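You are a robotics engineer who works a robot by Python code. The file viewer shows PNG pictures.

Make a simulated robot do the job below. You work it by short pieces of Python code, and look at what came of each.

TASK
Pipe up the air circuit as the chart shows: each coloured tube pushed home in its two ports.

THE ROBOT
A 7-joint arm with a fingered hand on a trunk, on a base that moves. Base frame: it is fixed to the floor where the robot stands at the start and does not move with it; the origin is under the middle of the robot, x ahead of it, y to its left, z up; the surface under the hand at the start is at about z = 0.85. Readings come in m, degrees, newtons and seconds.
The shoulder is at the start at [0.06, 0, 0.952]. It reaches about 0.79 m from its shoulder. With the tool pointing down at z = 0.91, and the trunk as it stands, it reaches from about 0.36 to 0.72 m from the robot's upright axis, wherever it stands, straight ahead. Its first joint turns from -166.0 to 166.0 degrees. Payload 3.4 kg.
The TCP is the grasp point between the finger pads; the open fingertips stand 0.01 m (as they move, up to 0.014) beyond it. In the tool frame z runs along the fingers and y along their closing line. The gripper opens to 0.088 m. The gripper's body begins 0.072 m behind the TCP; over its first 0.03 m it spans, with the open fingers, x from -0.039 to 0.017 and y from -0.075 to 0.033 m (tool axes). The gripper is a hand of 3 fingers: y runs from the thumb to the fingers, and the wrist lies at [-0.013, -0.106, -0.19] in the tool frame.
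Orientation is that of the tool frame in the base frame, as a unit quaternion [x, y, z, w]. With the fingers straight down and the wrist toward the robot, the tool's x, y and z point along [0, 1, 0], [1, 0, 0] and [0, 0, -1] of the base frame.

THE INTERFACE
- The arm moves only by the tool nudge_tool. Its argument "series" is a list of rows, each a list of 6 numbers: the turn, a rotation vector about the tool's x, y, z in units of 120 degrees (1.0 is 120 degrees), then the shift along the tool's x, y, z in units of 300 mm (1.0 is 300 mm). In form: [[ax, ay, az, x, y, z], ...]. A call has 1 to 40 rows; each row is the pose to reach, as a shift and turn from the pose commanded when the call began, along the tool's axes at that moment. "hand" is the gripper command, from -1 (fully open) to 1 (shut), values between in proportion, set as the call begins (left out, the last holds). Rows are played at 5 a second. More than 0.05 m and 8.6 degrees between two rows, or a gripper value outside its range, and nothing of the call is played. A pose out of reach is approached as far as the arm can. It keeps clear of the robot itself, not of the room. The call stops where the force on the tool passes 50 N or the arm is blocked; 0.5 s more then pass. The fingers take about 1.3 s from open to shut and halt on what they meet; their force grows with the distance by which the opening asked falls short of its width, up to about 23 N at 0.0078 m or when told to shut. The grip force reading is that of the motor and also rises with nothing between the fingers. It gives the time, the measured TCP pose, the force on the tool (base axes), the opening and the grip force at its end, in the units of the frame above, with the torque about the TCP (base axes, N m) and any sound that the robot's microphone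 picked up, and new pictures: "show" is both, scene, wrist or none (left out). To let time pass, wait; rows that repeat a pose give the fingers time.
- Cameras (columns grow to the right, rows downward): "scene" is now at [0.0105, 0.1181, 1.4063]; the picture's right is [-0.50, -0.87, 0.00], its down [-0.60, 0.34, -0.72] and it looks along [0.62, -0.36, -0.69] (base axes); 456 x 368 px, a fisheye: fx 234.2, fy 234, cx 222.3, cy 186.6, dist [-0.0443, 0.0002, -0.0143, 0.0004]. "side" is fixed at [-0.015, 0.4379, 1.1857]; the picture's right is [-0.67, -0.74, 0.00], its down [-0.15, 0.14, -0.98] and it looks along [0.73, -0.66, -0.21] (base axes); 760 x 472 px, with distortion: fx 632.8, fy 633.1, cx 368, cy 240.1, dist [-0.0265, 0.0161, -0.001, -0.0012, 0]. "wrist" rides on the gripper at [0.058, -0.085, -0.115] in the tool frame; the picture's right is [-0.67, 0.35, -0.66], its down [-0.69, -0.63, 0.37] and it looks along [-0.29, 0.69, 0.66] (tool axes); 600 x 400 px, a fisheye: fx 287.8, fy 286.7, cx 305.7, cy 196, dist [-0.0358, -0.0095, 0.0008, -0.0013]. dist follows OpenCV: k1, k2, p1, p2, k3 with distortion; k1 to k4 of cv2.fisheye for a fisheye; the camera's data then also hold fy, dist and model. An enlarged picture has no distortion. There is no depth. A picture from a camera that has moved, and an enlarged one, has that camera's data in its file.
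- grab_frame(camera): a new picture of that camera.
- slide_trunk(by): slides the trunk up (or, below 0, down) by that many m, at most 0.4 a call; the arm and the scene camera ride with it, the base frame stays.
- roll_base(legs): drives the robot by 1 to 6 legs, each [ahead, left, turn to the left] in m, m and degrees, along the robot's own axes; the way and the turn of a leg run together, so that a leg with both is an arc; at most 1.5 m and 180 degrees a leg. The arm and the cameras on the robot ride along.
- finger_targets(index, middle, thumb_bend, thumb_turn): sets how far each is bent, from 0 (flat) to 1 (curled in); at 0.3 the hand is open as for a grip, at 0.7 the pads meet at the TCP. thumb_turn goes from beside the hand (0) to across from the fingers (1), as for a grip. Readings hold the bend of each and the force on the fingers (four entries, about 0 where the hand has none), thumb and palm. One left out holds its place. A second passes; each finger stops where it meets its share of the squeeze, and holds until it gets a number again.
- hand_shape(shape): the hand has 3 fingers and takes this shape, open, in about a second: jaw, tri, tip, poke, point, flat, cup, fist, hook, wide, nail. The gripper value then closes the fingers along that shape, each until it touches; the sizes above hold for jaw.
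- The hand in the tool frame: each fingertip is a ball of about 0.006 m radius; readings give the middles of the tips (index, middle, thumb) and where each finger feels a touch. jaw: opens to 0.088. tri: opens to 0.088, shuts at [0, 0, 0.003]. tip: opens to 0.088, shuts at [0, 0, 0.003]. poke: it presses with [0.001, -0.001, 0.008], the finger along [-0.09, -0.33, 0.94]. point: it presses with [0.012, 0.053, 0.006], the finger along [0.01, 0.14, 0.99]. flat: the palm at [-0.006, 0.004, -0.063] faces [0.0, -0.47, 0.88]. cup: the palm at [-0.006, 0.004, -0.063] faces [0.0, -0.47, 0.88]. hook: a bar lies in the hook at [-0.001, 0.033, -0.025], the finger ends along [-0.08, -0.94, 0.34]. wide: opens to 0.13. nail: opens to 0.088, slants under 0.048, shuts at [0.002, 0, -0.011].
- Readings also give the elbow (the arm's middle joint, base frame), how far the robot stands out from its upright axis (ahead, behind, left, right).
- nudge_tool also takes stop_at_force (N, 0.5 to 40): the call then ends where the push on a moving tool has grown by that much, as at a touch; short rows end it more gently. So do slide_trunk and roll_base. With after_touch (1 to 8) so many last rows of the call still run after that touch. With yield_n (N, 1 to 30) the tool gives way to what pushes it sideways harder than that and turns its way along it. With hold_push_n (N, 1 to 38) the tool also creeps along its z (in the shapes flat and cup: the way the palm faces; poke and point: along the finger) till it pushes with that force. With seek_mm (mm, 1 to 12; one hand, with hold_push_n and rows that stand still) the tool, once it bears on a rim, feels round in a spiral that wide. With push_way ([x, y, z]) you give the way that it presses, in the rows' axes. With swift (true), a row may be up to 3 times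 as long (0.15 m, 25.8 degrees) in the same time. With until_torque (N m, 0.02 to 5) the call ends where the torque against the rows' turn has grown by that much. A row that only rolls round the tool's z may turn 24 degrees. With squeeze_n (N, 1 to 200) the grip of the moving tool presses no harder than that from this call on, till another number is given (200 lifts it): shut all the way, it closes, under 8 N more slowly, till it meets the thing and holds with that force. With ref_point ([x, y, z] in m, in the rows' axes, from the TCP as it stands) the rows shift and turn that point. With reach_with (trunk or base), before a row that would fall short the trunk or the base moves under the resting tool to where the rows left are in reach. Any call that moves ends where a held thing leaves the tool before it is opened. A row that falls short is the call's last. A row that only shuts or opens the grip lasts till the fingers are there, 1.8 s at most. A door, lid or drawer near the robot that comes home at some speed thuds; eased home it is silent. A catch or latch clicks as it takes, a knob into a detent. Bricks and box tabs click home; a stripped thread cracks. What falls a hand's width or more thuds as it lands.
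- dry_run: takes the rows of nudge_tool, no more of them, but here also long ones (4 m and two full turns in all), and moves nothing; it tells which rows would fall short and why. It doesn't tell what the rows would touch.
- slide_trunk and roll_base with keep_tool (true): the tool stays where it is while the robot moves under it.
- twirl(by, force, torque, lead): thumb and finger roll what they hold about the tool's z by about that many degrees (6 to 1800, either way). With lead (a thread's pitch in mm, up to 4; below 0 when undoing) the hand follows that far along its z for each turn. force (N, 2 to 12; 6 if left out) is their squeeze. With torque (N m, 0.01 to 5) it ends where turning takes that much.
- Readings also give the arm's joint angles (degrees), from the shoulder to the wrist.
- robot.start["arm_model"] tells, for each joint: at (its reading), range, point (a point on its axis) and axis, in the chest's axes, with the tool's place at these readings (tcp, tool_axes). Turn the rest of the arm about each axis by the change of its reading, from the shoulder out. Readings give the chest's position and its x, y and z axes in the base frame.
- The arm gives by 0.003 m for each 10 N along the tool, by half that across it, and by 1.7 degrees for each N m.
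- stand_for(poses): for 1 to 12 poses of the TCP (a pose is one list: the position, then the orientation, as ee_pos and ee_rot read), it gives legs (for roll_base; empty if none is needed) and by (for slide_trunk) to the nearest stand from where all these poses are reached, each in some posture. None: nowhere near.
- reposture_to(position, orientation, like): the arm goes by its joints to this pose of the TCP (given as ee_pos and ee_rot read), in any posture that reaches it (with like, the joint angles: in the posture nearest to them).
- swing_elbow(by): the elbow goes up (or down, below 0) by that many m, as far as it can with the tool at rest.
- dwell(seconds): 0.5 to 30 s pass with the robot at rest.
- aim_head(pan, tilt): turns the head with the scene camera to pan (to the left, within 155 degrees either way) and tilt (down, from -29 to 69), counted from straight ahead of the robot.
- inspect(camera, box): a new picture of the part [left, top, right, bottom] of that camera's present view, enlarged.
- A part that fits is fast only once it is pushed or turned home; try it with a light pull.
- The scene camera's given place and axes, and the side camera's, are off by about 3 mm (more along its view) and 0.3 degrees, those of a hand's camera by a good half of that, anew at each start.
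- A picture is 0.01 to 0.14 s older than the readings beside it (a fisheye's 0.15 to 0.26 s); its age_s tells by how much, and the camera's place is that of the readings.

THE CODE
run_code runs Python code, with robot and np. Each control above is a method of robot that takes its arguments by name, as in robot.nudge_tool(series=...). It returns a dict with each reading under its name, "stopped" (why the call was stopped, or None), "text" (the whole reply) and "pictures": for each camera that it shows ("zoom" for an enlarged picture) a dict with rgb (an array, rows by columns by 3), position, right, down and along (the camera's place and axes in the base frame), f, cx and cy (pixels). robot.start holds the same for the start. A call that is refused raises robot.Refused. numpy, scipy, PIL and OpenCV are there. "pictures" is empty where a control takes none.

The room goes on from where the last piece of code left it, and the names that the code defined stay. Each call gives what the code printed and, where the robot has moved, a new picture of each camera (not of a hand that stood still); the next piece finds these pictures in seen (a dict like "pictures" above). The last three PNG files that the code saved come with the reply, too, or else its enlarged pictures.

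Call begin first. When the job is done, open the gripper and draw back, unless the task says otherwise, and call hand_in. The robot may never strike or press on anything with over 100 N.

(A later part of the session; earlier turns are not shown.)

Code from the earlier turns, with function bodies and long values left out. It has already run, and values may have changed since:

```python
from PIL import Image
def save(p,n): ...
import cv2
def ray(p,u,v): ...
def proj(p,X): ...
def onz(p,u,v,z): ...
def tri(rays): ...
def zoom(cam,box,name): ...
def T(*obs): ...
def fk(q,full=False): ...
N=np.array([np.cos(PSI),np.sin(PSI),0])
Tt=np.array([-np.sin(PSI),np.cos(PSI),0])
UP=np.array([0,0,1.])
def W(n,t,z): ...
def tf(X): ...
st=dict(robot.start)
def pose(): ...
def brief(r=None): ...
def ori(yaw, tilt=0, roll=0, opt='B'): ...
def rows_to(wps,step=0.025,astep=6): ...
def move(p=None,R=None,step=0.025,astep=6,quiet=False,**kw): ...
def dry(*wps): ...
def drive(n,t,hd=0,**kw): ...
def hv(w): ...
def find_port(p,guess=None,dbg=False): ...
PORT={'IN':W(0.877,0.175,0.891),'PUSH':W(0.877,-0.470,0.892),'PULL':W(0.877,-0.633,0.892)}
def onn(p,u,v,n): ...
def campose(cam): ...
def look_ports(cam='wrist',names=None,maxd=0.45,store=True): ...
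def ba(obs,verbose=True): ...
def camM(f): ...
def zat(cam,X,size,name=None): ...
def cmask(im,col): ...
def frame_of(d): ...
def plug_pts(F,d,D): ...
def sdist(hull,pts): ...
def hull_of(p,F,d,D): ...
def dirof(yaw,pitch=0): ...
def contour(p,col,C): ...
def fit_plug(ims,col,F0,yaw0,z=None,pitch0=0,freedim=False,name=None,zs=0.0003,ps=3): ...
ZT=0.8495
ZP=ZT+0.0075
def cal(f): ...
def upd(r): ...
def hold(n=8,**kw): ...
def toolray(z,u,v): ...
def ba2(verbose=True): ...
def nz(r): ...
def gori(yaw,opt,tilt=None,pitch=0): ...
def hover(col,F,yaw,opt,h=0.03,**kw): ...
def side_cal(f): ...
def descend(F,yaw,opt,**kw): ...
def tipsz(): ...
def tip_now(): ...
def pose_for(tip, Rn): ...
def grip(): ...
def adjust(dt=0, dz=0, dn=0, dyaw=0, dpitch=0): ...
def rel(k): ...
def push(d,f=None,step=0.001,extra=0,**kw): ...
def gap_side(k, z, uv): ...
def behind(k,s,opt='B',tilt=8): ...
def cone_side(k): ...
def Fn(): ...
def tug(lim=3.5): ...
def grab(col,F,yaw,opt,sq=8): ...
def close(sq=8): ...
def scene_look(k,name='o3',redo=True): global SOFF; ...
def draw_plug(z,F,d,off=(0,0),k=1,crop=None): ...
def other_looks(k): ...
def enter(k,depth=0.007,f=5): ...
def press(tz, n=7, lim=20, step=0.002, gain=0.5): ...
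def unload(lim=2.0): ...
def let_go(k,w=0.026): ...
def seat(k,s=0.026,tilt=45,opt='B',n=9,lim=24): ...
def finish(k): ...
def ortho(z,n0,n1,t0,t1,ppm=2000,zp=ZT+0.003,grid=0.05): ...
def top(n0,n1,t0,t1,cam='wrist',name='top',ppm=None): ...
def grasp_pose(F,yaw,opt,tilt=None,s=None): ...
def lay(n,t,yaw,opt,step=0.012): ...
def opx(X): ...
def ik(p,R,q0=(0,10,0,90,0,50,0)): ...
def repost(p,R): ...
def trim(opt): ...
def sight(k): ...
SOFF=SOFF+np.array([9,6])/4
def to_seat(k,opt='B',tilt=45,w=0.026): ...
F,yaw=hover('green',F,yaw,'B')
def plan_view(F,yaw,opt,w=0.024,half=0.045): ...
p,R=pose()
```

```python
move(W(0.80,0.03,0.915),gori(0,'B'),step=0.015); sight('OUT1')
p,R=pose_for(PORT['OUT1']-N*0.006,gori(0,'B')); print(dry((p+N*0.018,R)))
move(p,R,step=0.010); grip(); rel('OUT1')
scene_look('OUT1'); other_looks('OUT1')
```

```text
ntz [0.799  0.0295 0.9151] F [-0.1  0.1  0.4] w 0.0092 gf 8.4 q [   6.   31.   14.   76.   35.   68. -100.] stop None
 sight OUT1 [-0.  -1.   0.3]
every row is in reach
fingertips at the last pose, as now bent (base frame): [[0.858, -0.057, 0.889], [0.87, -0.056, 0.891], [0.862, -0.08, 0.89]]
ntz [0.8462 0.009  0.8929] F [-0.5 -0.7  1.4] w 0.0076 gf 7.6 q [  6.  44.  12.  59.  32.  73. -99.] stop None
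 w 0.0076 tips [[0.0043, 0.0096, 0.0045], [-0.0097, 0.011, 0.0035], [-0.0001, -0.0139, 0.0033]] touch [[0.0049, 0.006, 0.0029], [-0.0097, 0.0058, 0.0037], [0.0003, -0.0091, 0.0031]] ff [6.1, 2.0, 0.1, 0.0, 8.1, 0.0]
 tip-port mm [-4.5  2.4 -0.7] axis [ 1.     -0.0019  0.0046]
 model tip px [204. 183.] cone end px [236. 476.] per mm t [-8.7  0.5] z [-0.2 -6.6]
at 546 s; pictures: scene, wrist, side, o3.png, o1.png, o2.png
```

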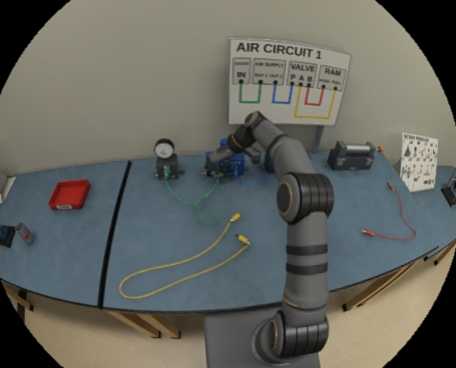

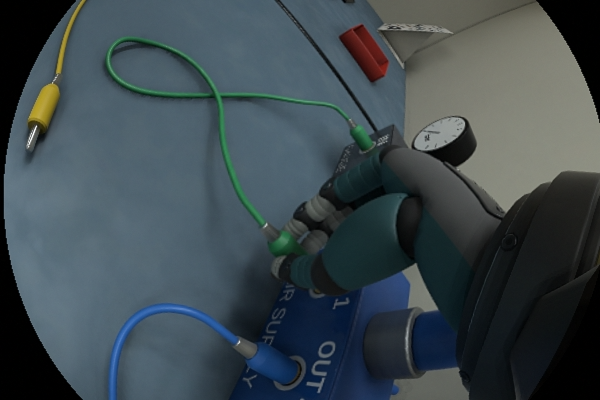

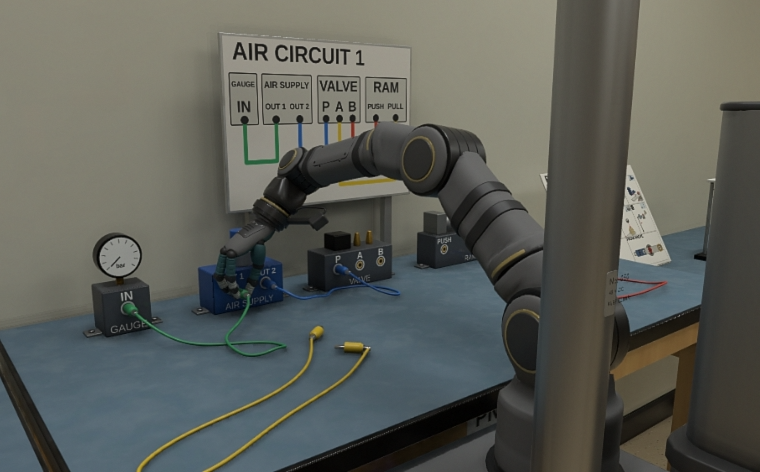

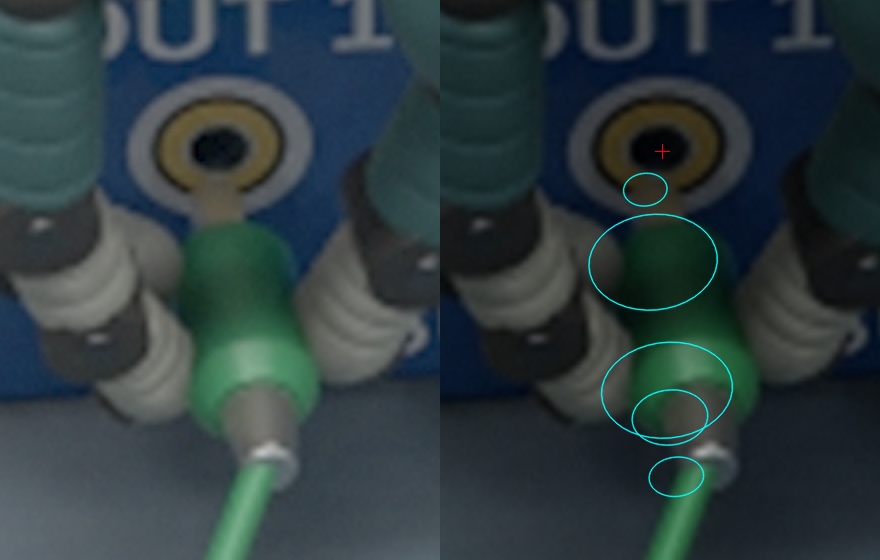

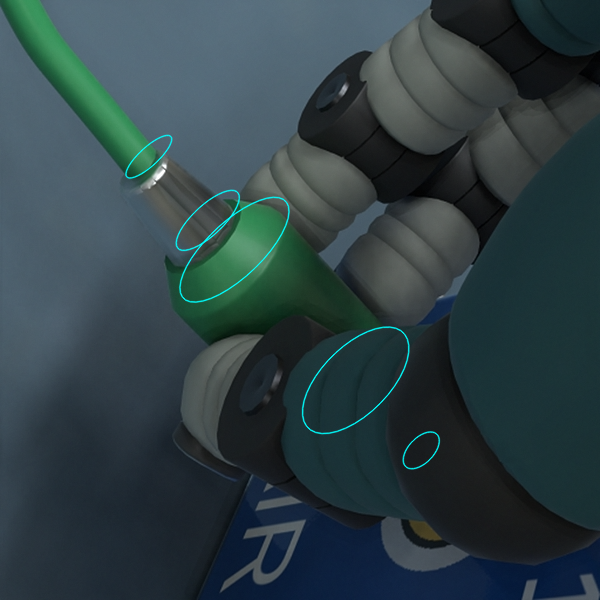

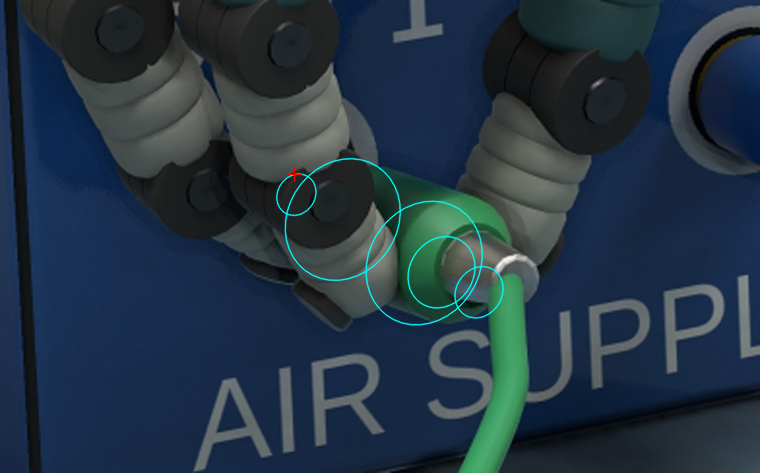

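```python
adjust(dt=-1.4,dz=-1.2,dyaw=3.5,dpitch=-2.8); SOFF=SOFF+np.array([-2,-4])/4
def aim(k,d=0.0035):
    p,R=pose_for(PORT[k]-N*d,pose()[1]); rows=rows_to([(p,R)],step=0.002); upd(robot.nudge_tool(series=rows+rows[-1:])); brief(); rel(k)
aim('OUT1'); scene_look('OUT1',redo=False); other_looks('OUT1')
```

```text
ntz [0.8466 0.0088 0.8944] F [ 0.5 -0.4  0.3] w 0.0075 gf 8.0 q [  7.  41.  12.  64.  33.  68. -99.] stop None
 tip-port mm [-4.  -0.5  0.6] axis [ 0.9999  0.0082 -0.0072]
 model tip px [229. 171.] cone end px [267. 459.] per mm t [-8.7  0.5] z [-0.1 -6.6]
at 546 s; pictures: scene, wrist, side, o3.png, o1.png, o2.png
```

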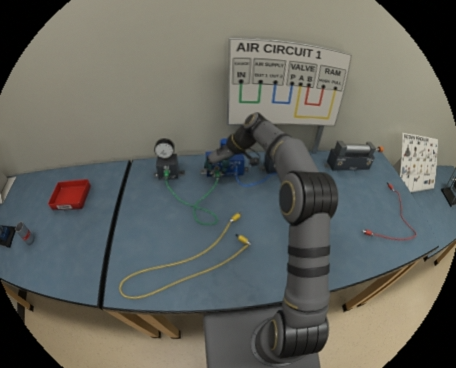

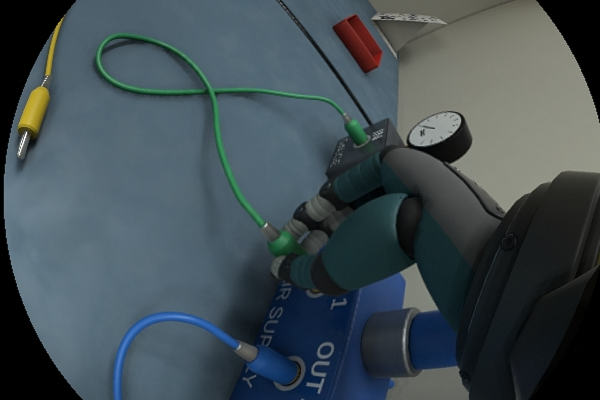

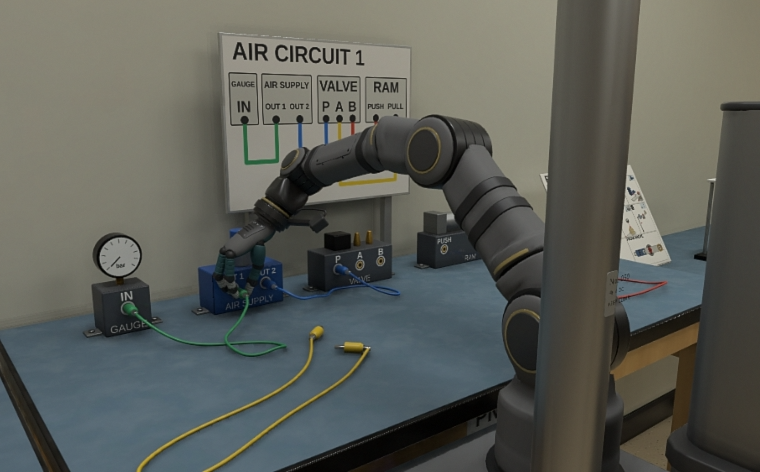

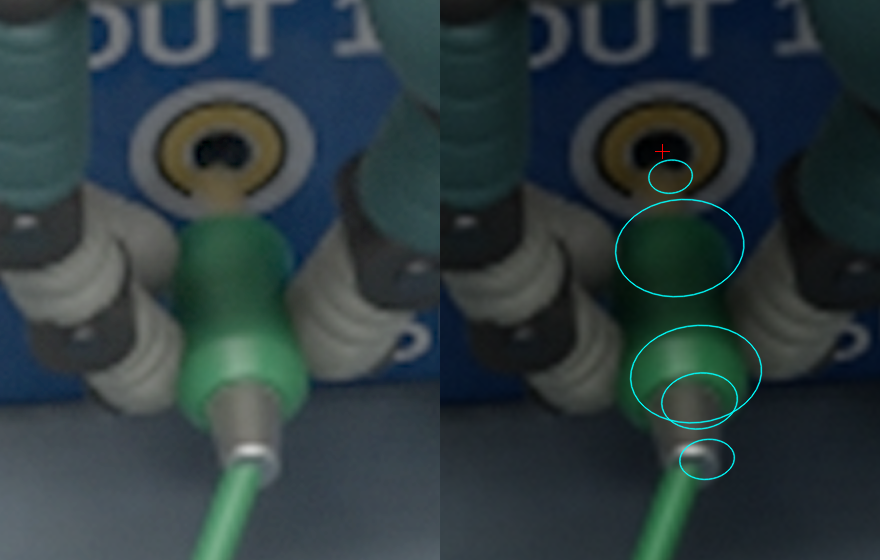

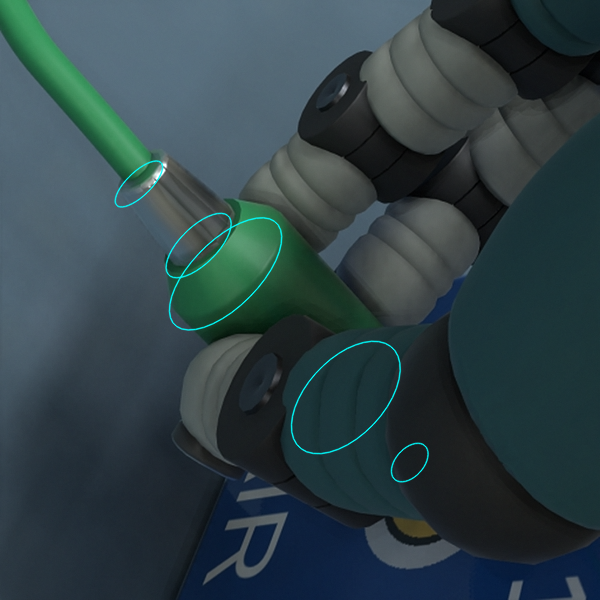

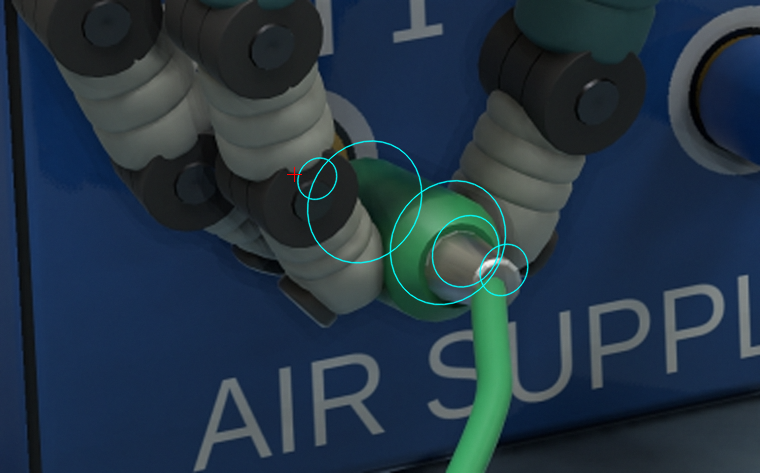

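```python
def stage1(k,dt=0,dz=0,depth=0.012):
    p,R=pose(); q=p+W(0.001,dt/1000,dz/1000); tz=tf(q)[1:]
    rows=rows_to([(q,R),(q+N*(depth-0.001),R)],step=0.001); upd(robot.nudge_tool(series=rows+rows[-1:],stop_at_force=6)); brief(); rel(k); grip()
    return tz
tz=stage1('OUT1',-0.6,0.4)
scene_look('OUT1',redo=False); other_looks('OUT1')
```

```text
ntz [0.8561 0.0096 0.8954] F [-3.3 -0.2  0.2] w 0.0084 gf 8.1 q [  6.  44.  12.  59.  33.  70. -98.] stop None
 tip-port mm [5.4 0.1 1.6] axis [ 0.9999  0.0079 -0.0091]
 w 0.0084 tips [[0.0048, 0.0094, 0.004], [-0.0097, 0.011, 0.0035], [-0.0001, -0.0139, 0.0033]] touch [[0.0044, 0.005, 0.0025], [-0.0103, 0.0059, 0.004], [0.0004, -0.0078, 0.0025]] ff [6.1, 2.0, 0.1, 0.0, 8.1, 0.0]
 model tip px [217. 111.] cone end px [254. 394.] per mm t [-8.6  0.5] z [-0.2 -6.6]
at 550 s; pictures: scene, wrist, side, o3.png, o1.png, o2.png
```

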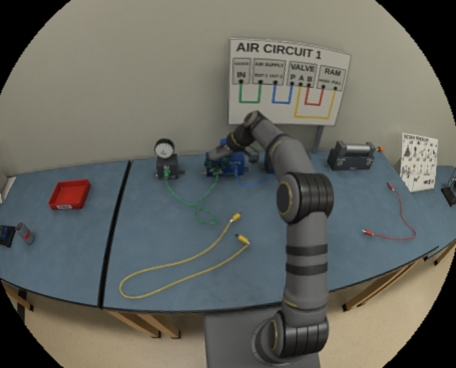

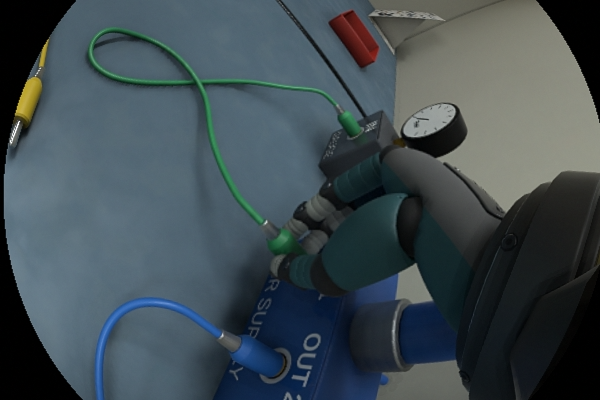

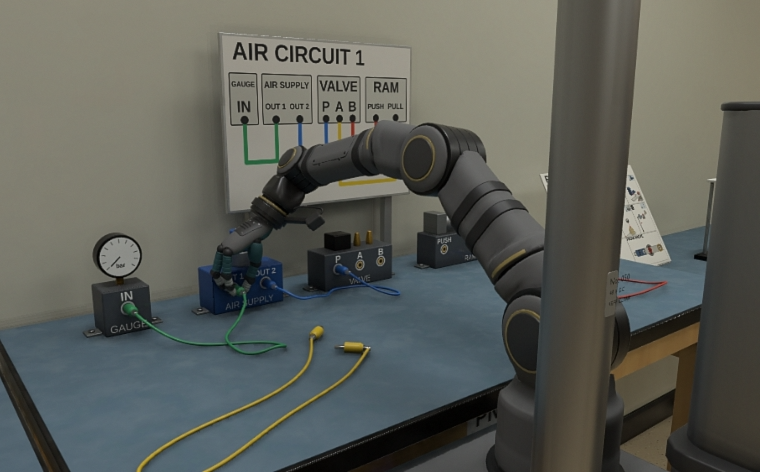

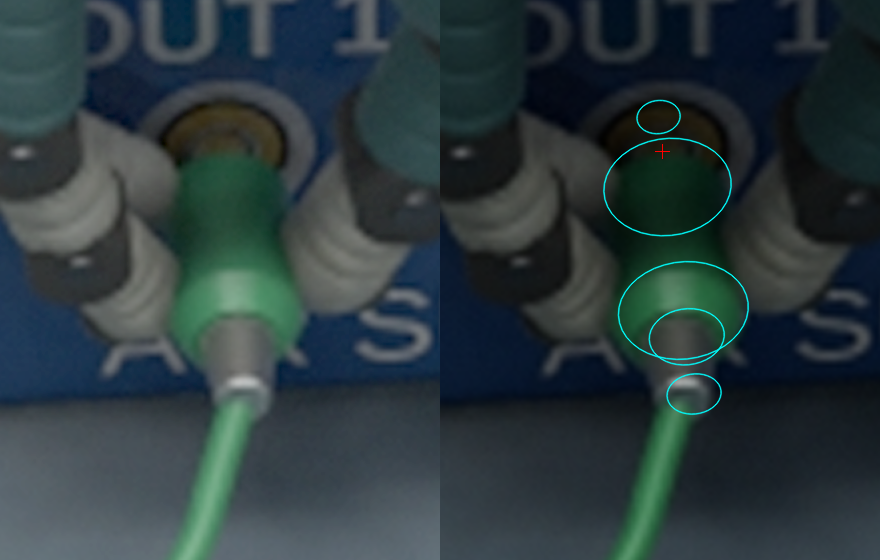

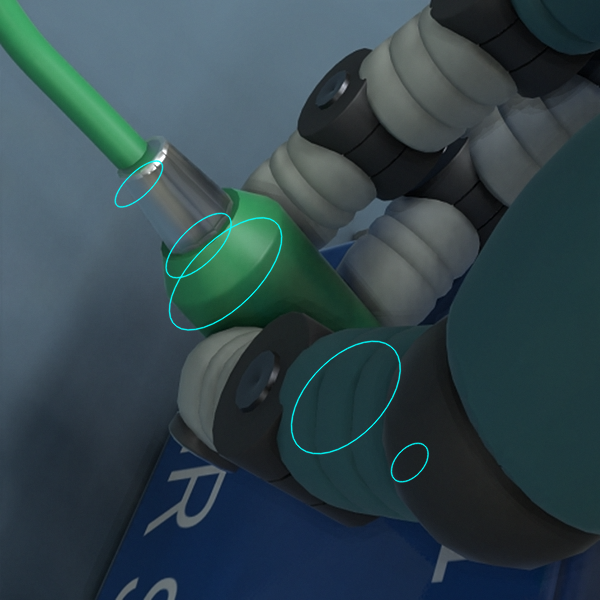

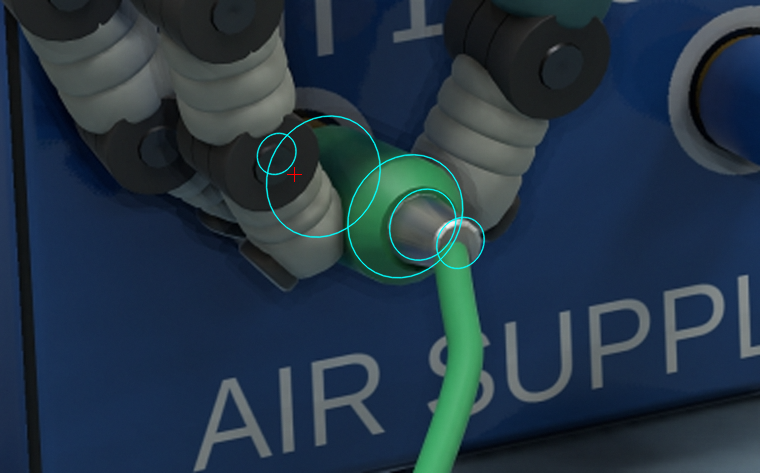

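```python
def stage2(k,dt=0,dz=0,n=3,lim=7):
    push(Tt*dt/1000+UP*dz/1000+N*0.001,extra=2,hand=1,squeeze_n=12)
    tz=tf(pose()[0])[1:]-[0,0.0003]
    press(tz,n=n,lim=lim); grip()
def release(k):
    unload(3.5); hold(5,hand=hv(0.026))
    p,R=pose(); move(p-N*0.006+UP*0.008,None,step=0.005,quiet=True); p,R=pose(); move(p+UP*0.022-N*0.02,None,step=0.01)
stage2('OUT1',-0.8,-1.3,n=2); release('OUT1'); to_seat('OUT1')
```

```text
ntz [0.8585 0.0067 0.8933] F [-3.5 -0.1  0.9] w 0.0084 gf 11.9 q [  6.  45.  12.  59.  33.  70. -98.] stop None
ntz [0.8592 0.0064 0.8931] F [-7.5 -0.3  0.9] w 0.0084 gf 12.0 q [  6.  45.  12.  58.  32.  70. -98.] stop None
 w 0.0084 tips [[0.0051, 0.0088, 0.0031], [-0.009, 0.0108, 0.004], [0.0003, -0.0118, 0.0015]] touch [[0.0051, 0.0058, 0.0024], [-0.0081, 0.0073, 0.0033], [-0.0006, -0.0082, 0.0035]] ff [8.5, 3.5, 0.1, 0.0, 11.6, 0.0]
ntz [0.8598 0.0077 0.894 ] F [-3.   0.6 -0.7] w 0.0084 gf 12.2 q [  6.  45.  12.  58.  33.  70. -98.] stop None
ntz [0.8603 0.0075 0.8936] F [-0.5  0.3 -0.5] w 0.0243 gf 0.1 q [  6.  45.  12.  58.  33.  70. -98.] stop None
 tips [[0.0054, 0.0175, 0.0041], [-0.0092, 0.0186, 0.0038], [0.0002, -0.0201, 0.0031]] touch None ff [0.0, 0.1, 0.0, 0.1, 0.0, 0.0]
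ntz [0.8317 0.0074 0.9237] F [-1.6 -0.7 -0.9] w 0.0243 gf 0.1 q [  8.  36.  13.  67.  34.  69. -98.] stop None
ntz [0.8319 0.0076 0.9238] F [-0.3  0.1  0.3] w 0.0239 gf 0.1 q [  8.  36.  13.  67.  34.  69. -98.] stop None
 tips [[0.007, 0.0188, 0.0042], [-0.0066, 0.0192, 0.0025], [0.0, -0.0206, 0.003]] touch None ff [0.1, 0.0, 0.1, 0.0, 0.1, 0.0]
every row is in reach
fingertips at the last pose, as now bent (base frame): [[0.856, -0.049, 0.882], [0.866, -0.049, 0.893], [0.857, -0.088, 0.888]]
ntz [0.8396 0.006  0.9262] F [ 0.1 -0.7  0.4] w 0.0243 gf 0.1 q [  21.   17.   26.  104.   62.   33. -150.] stop None
at 562 s; pictures: scene, wrist, side, g2.png, g1.png
```

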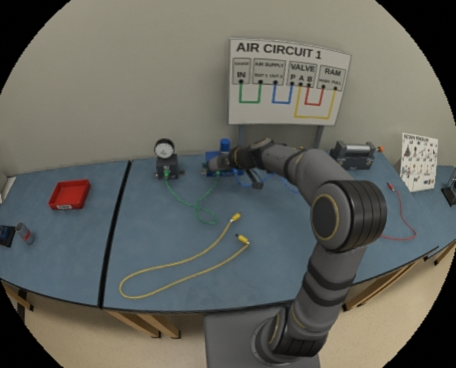

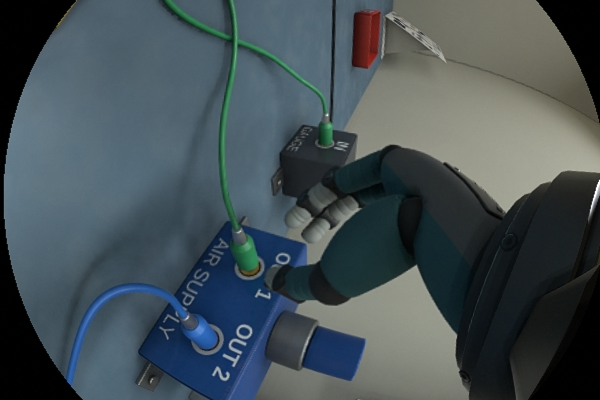

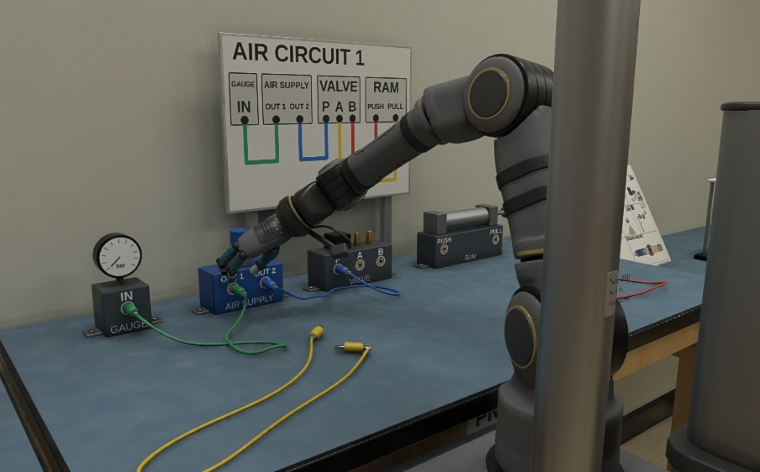

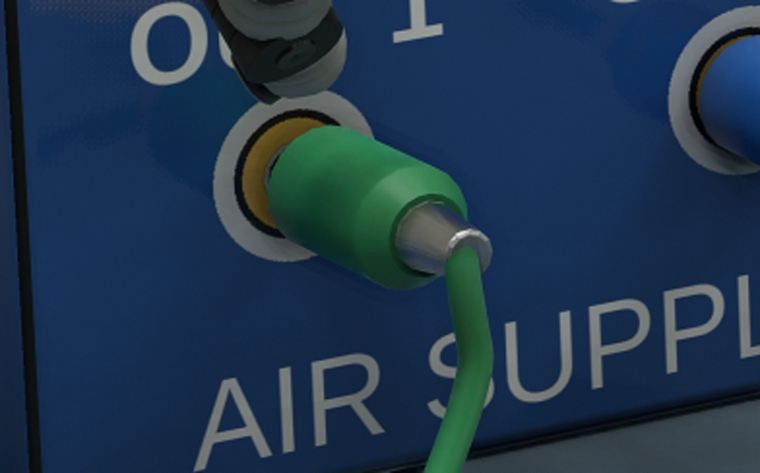

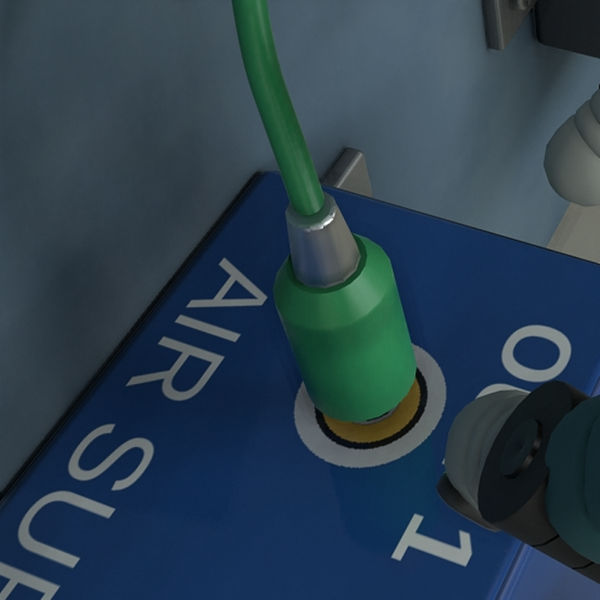

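```python
ok=seat('OUT1',s=0.027)
if ok: finish('OUT1')
else: zat('side',PORT['OUT1']-N*0.02,0.09,'g2'); zat('wrist',PORT['OUT1']-N*0.025,0.07,'g1');
```

```text
ntz [0.8477 0.0064 0.8904] F [0.7 0.3 0.3] w 0.0243 gf 0.1 q [  22.   23.   28.  104.   66.   30. -158.] stop None
ntz [0.8481 0.0063 0.8916] F [-2.4 -1.  -0.9] w 0.0068 gf 18.6 q [  22.   23.   28.  103.   65.   30. -158.] stop None
 tips [[0.0078, 0.0075, 0.0031], [-0.0067, 0.0112, 0.0038], [-0.0011, -0.0109, 0.0021]] touch [[0.005, 0.0039, 0.0027], [-0.0071, 0.0077, 0.0036], [-0.0003, -0.0059, 0.0024]] ff [10.2, 10.5, 0.0, 0.0, 15.8, 0.1]
ntz [0.8484 0.0066 0.8919] F [-8.  -0.9 -0.4] w 0.0064 gf 21.9 q [  22.   24.   28.  103.   65.   30. -157.] stop None
ntz [0.8499 0.0079 0.8923] F [-8.4 -3.   0.7] w 0.0061 gf 22.1 q [  22.   24.   28.  102.   64.   30. -157.] stop None
ntz [0.8523 0.0072 0.8921] F [-11.3  -3.2   0.7] w 0.0061 gf 22.3 q [  22.   24.   28.  102.   64.   30. -157.] stop None
ntz [0.8528 0.0075 0.8918] F [-16.7  -3.1   0.2] w 0.0051 gf 22.1 q [  21.   24.   27.  102.   64.   30. -156.] stop None
ntz [0.8528 0.0068 0.8914] F [-21.9  -3.1  -0.1] w 0.005 gf 21.9 q [  21.   25.   27.  101.   64.   30. -156.] stop None
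ntz [0.8533 0.0071 0.8913] F [-23.8  -4.3   0. ] w 0.0051 gf 21.9 q [  21.   25.   27.  101.   63.   30. -156.] stop None
ntz [0.8536 0.0076 0.891 ] F [-27.2  -3.2  -0.7] w 0.0052 gf 21.6 q [  21.   25.   27.  100.   63.   31. -155.] stop None
 w 0.0052 tips [[0.0112, 0.007, 0.0026], [-0.0058, 0.0103, 0.0022], [0.0041, -0.0096, 0.0021]] touch [[0.0082, 0.0063, 0.0033], [-0.0045, 0.0079, 0.0044], [0.0028, -0.0048, 0.0021]] ff [18.5, 16.6, 0.1, 0.1, 23.2, 0.0]
snap False
at 575 s; pictures: scene, wrist, side, g2.png, g1.png
```

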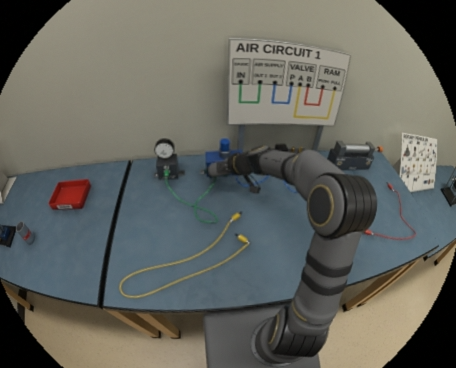

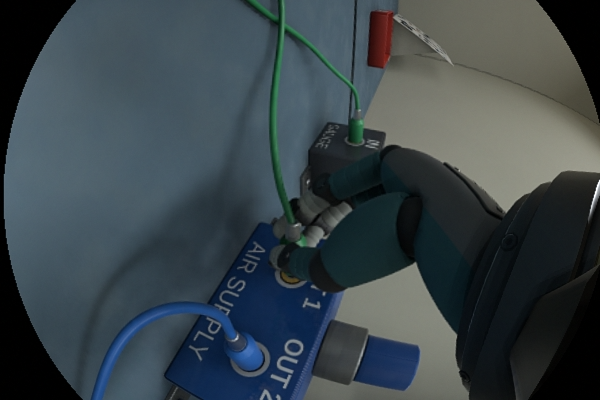

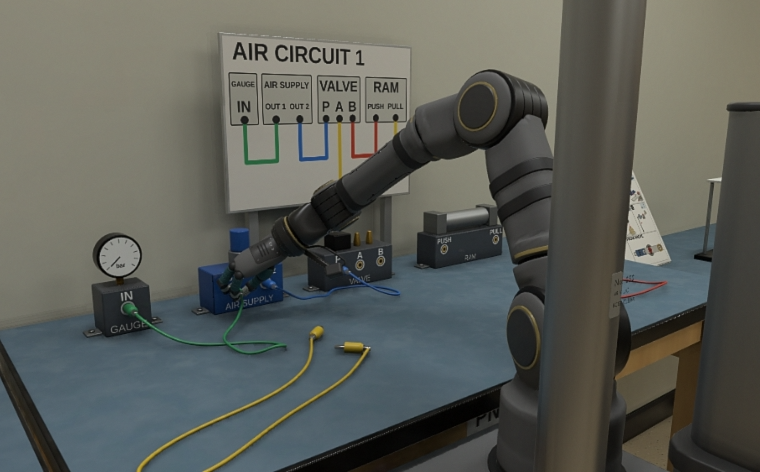

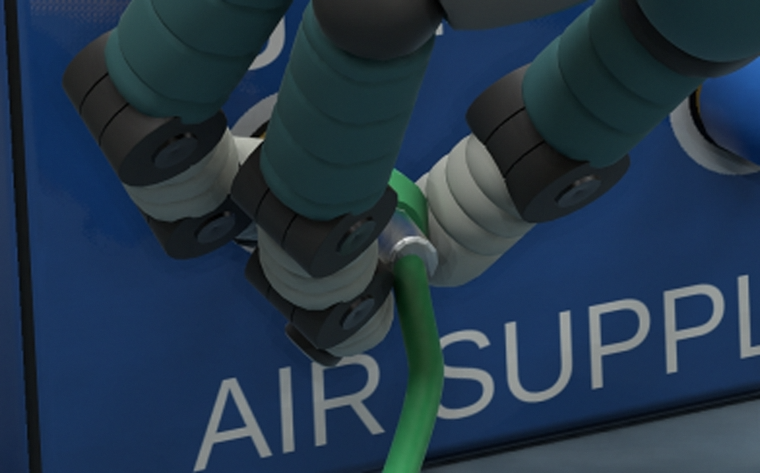

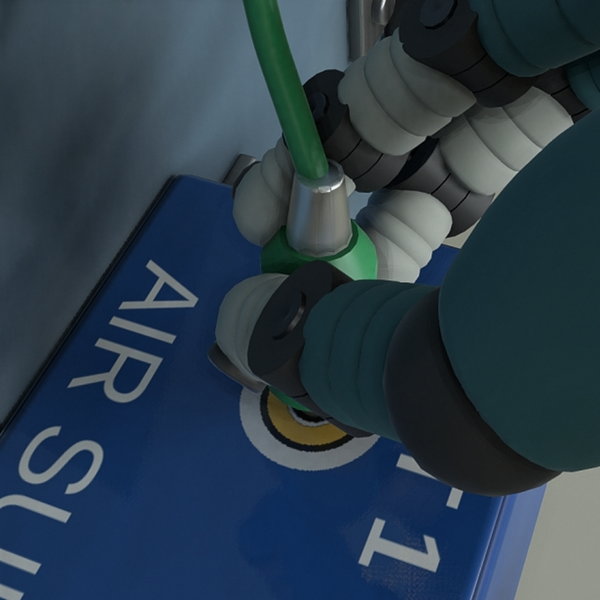

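```python
push(-N*0.006,step=0.002,extra=1)
push(-Tt*0.003,extra=1)
t0=zat('side',PORT['OUT1']-N*0.02,0.09,'g2'); zat('wrist',PORT['OUT1']-N*0.025,0.07,'g1'); grip()
```

```text
ntz [0.8526 0.0082 0.8924] F [-16.8  -1.1  -0.3] w 0.0051 gf 22.0 q [  21.   25.   27.  101.   64.   30. -156.] stop None
ntz [0.8523 0.0063 0.8919] F [-13.9   1.4  -0.1] w 0.0047 gf 22.4 q [  22.   25.   27.  101.   64.   31. -157.] stop None
 w 0.0047 tips [[0.0112, 0.007, 0.0026], [-0.0063, 0.0115, 0.0029], [0.0025, -0.0084, 0.0016]] touch [[0.0078, 0.006, 0.0029], [-0.0043, 0.0091, 0.0041], [0.0027, -0.0046, 0.0019]] ff [15.6, 19.0, 0.0, 0.0, 20.9, 0.1]
at 577 s; pictures: scene, wrist, side, g2.png, g1.png
```

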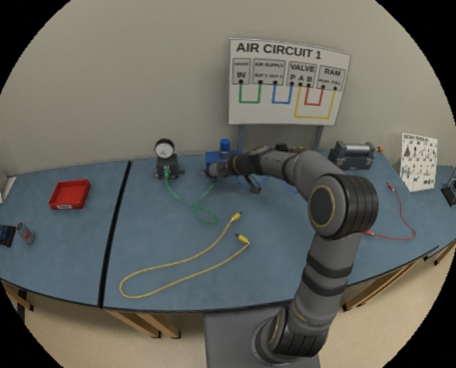

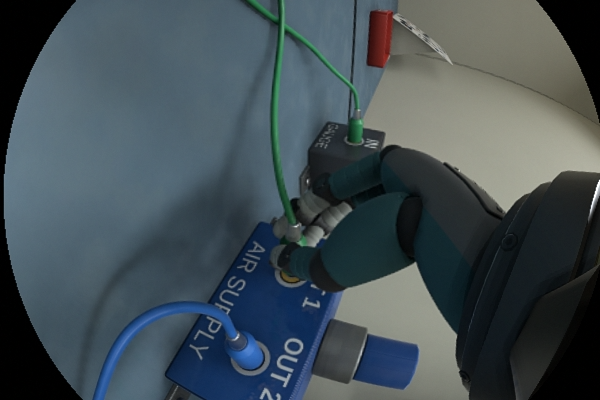

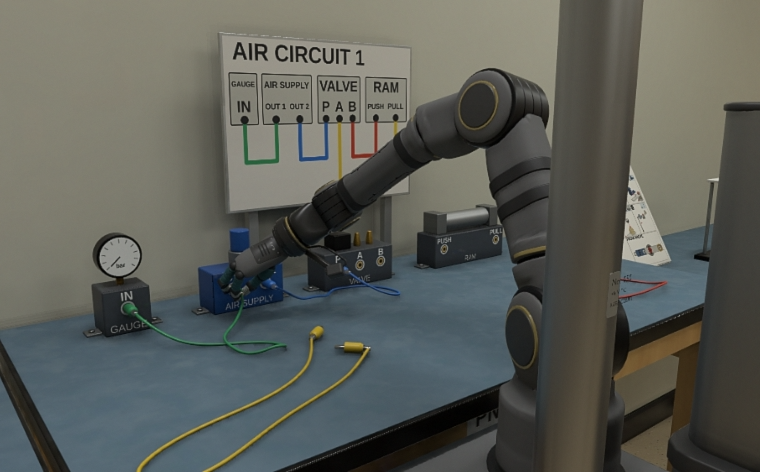

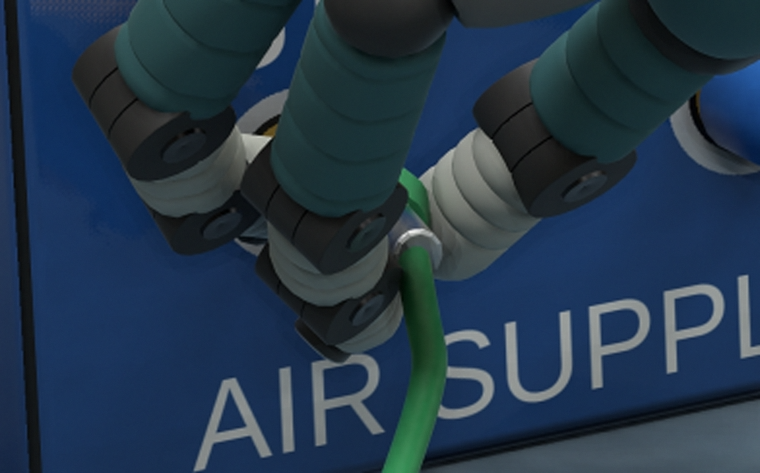

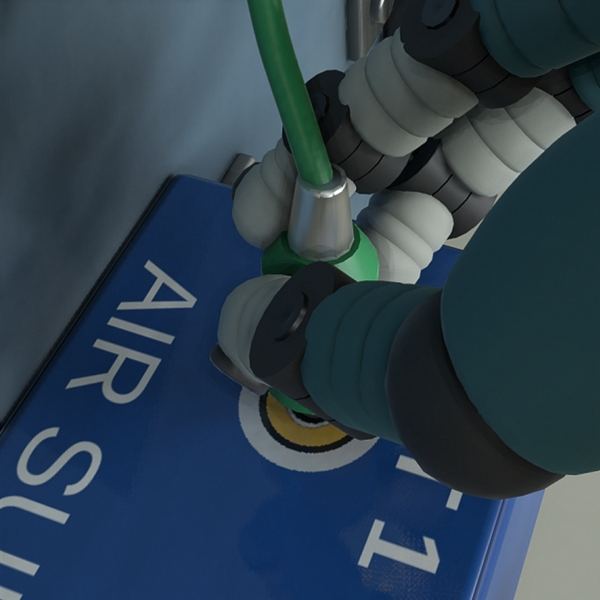

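```python
push(-N*0.005,step=0.002,extra=1)
push(-Tt*0.003,extra=1)
def axis_view(k):
    z=side_cal(zat('side',PORT[k]-N*0.02,0.09)); im=z['rgb'].copy()
    for s in (0.0365,0.042):
        u=proj(z,PORT[k]-N*s); cv2.drawMarker(im,(int(u[0]),int(u[1])),(255,0,0) if s>0.04 else (0,255,255),cv2.MARKER_CROSS,12)
    Image.fromarray(im).save('g2.png')
    z=zat('wrist',PORT[k]-N*0.025,0.07); im=z['rgb'].copy()
    for s in (0,0.0365,0.042):
        u=proj(z,PORT[k]-N*s); cv2.drawMarker(im,(int(u[0]),int(u[1])),(255,0,0) if s>0.04 else (0,255,255),cv2.MARKER_CROSS,12)
    Image.fromarray(im).save('g1.png')
axis_view('OUT1'); grip()
```

```text
ntz [0.8519 0.0068 0.8925] F [-4.8  2.4  1.1] w 0.0046 gf 22.0 q [  22.   24.   28.  102.   65.   30. -158.] stop None
ntz [0.8492 0.0048 0.8913] F [-6.8  3.4  0.3] w 0.0046 gf 21.7 q [  22.   24.   28.  102.   65.   31. -158.] stop None
 w 0.0046 tips [[0.0074, 0.0053, 0.0027], [-0.0067, 0.0116, 0.0029], [0.0014, -0.0087, 0.0025]] touch [[0.0056, 0.0051, 0.0033], [-0.0061, 0.0091, 0.0044], [0.0, -0.0047, 0.0017]] ff [13.0, 17.0, 0.1, 0.1, 18.4, 0.0]
at 579 s; pictures: scene, wrist, side, g2.png, g1.png
```

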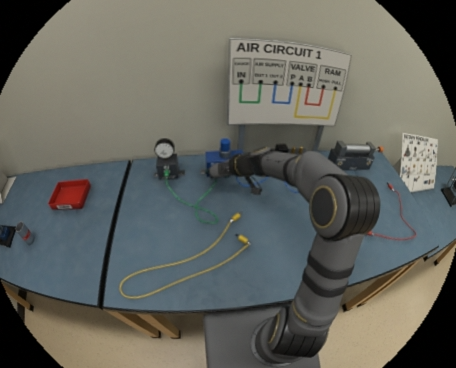

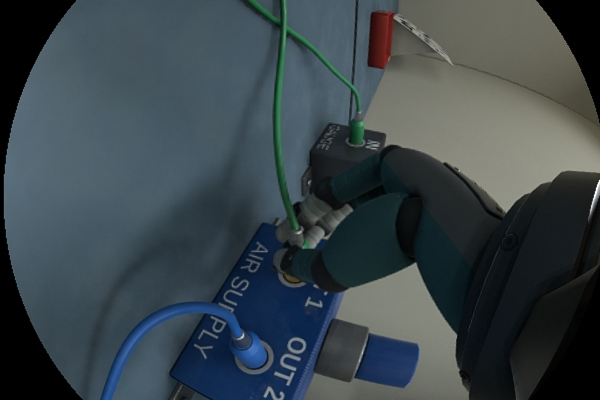

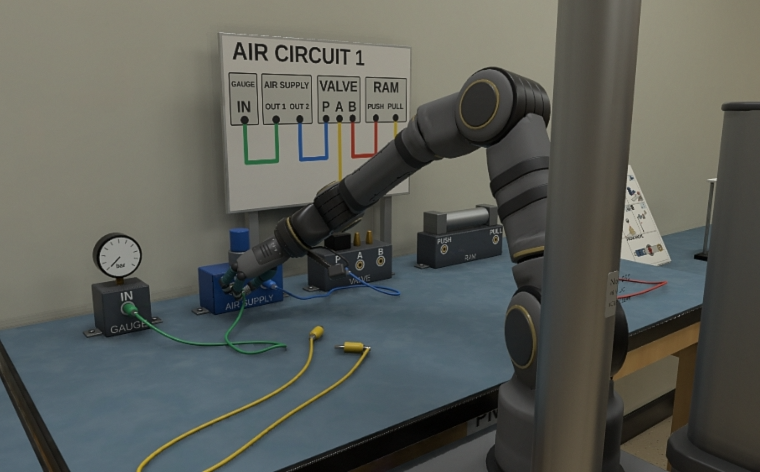

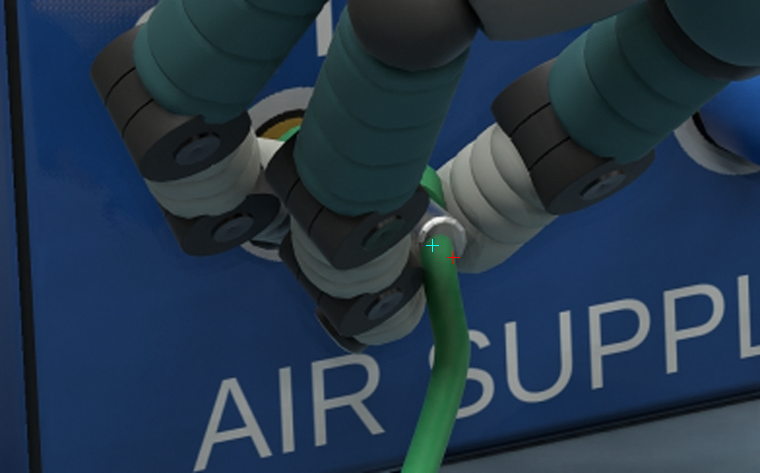

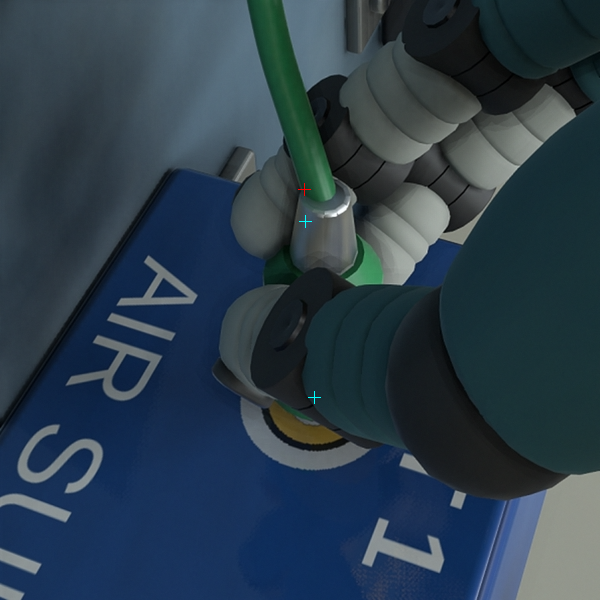

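```python
push(-UP*0.0015-Tt*0.0005,extra=1)
ok=press((0.0042,0.8902),n=7,lim=22); grip(); print(ok)
if ok: finish('OUT1')
else: axis_view('OUT1')
```

```text
ntz [0.8505 0.0043 0.8902] F [-4.5  4.2 -0.8] w 0.0046 gf 21.6 q [  22.   24.   28.  102.   65.   31. -158.] stop None
ntz [0.8524 0.0035 0.8878] F [-6.6  2.7 -0.1] w 0.0051 gf 22.3 q [  22.   25.   28.  102.   64.   31. -158.] stop None
ntz [0.8528 0.0035 0.8881] F [-9.6  1.8 -0.7] w 0.0051 gf 22.1 q [  22.   25.   28.  102.   64.   31. -158.] stop None
ntz [0.8533 0.0028 0.8888] F [-16.1  -0.4  -2. ] w 0.005 gf 22.2 q [  22.   25.   27.  101.   64.   31. -157.] stop None
ntz [0.8549 0.003  0.8883] F [-20.1   0.2  -4.7] w 0.005 gf 21.8 q [  22.   25.   27.  101.   63.   31. -157.] stop None
ntz [0.8552 0.0035 0.8885] F [-24.   -1.   -8.9] w 0.0049 gf 21.5 q [  22.   26.   27.  101.   63.   31. -156.] stop None
 w 0.0049 tips [[0.0046, -0.0004, 0.0013], [-0.0033, 0.0137, 0.0036], [0.0032, -0.006, 0.0006]] touch [[0.005, 0.0015, -0.0021], [-0.004, 0.0101, 0.0029], [0.0024, -0.003, -0.0012]] ff [20.7, 12.3, 0.0, 0.1, 19.8, 0.0]
False
at 585 s; pictures: scene, wrist, side, g2.png, g1.png
```

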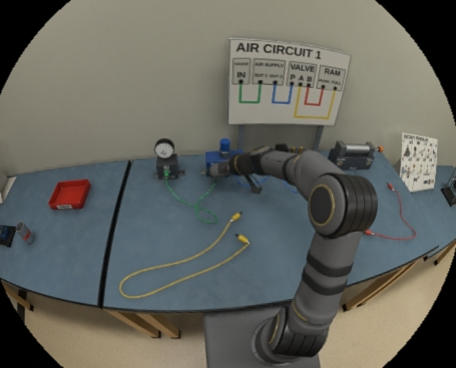

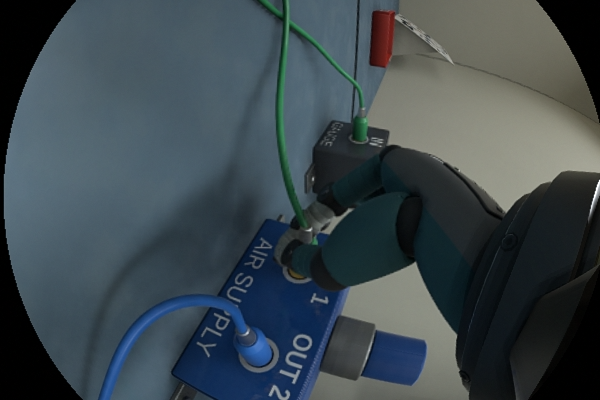

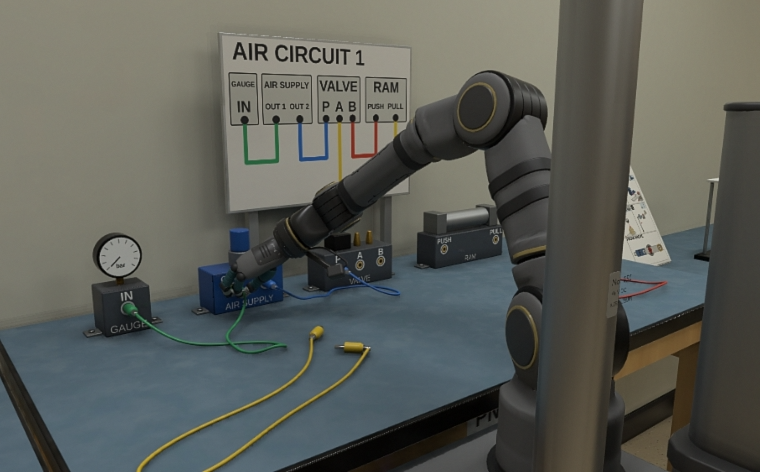

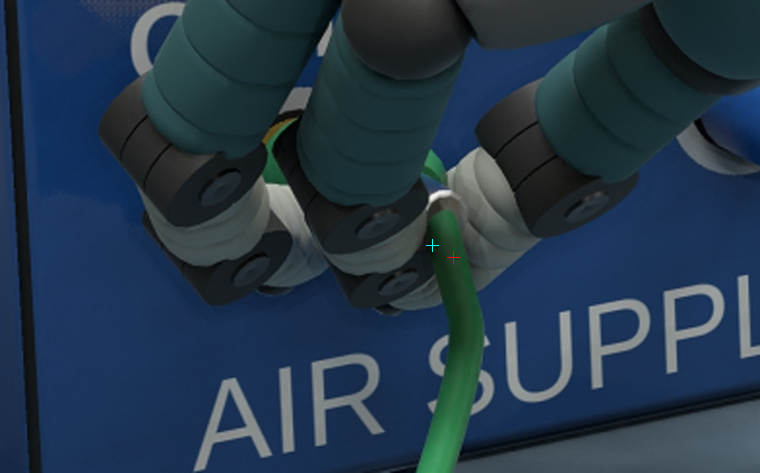

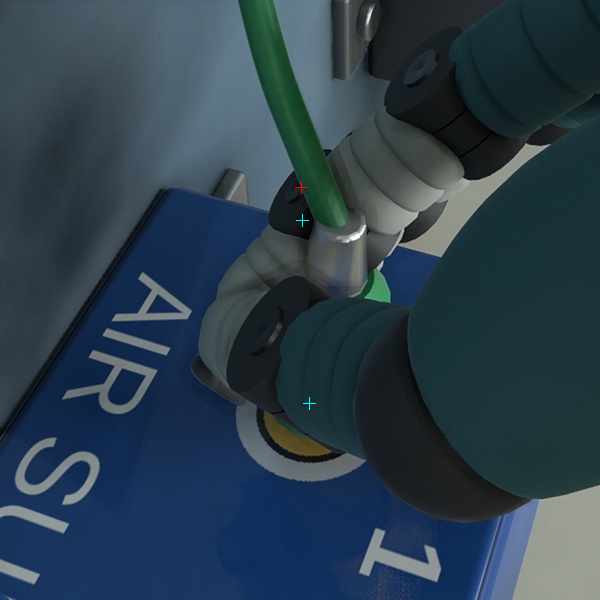

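```python
push(-N*0.006+UP*0.002,step=0.002,extra=1)
hold(6,hand=hv(0.027))
p,R=pose(); move(p+UP*0.004-N*0.003,None,step=0.003); p,R=pose(); move(p+UP*0.03-N*0.008,None,step=0.008)
axis_view('OUT1')
```

```text
ntz [0.8546 0.0034 0.8887] F [-13.1  -0.5  -9.8] w 0.0049 gf 22.1 q [  22.   25.   27.  101.   63.   31. -156.] stop None
ntz [0.8535 0.0036 0.8876] F [-0.4 -0.1 -0.2] w 0.0258 gf 0.0 q [  22.   25.   27.  102.   63.   31. -157.] stop None
 tips [[0.0077, 0.0193, 0.004], [-0.0074, 0.0193, 0.004], [-0.0001, -0.0213, 0.0035]] touch None ff [0.0, 0.1, 0.1, 0.0, 0.0, 0.1]
ntz [0.8543 0.0027 0.8988] F [ 0.1 -0.3  0.2] w 0.0258 gf 0.0 q [  22.   23.   27.  102.   63.   31. -155.] stop None
ntz [0.8456 0.0025 0.9287] F [-0.   0.1 -0.4] w 0.0258 gf 0.0 q [  21.   19.   26.  102.   60.   34. -149.] stop None
at 591 s; pictures: scene, wrist, side, g2.png, g1.png
```

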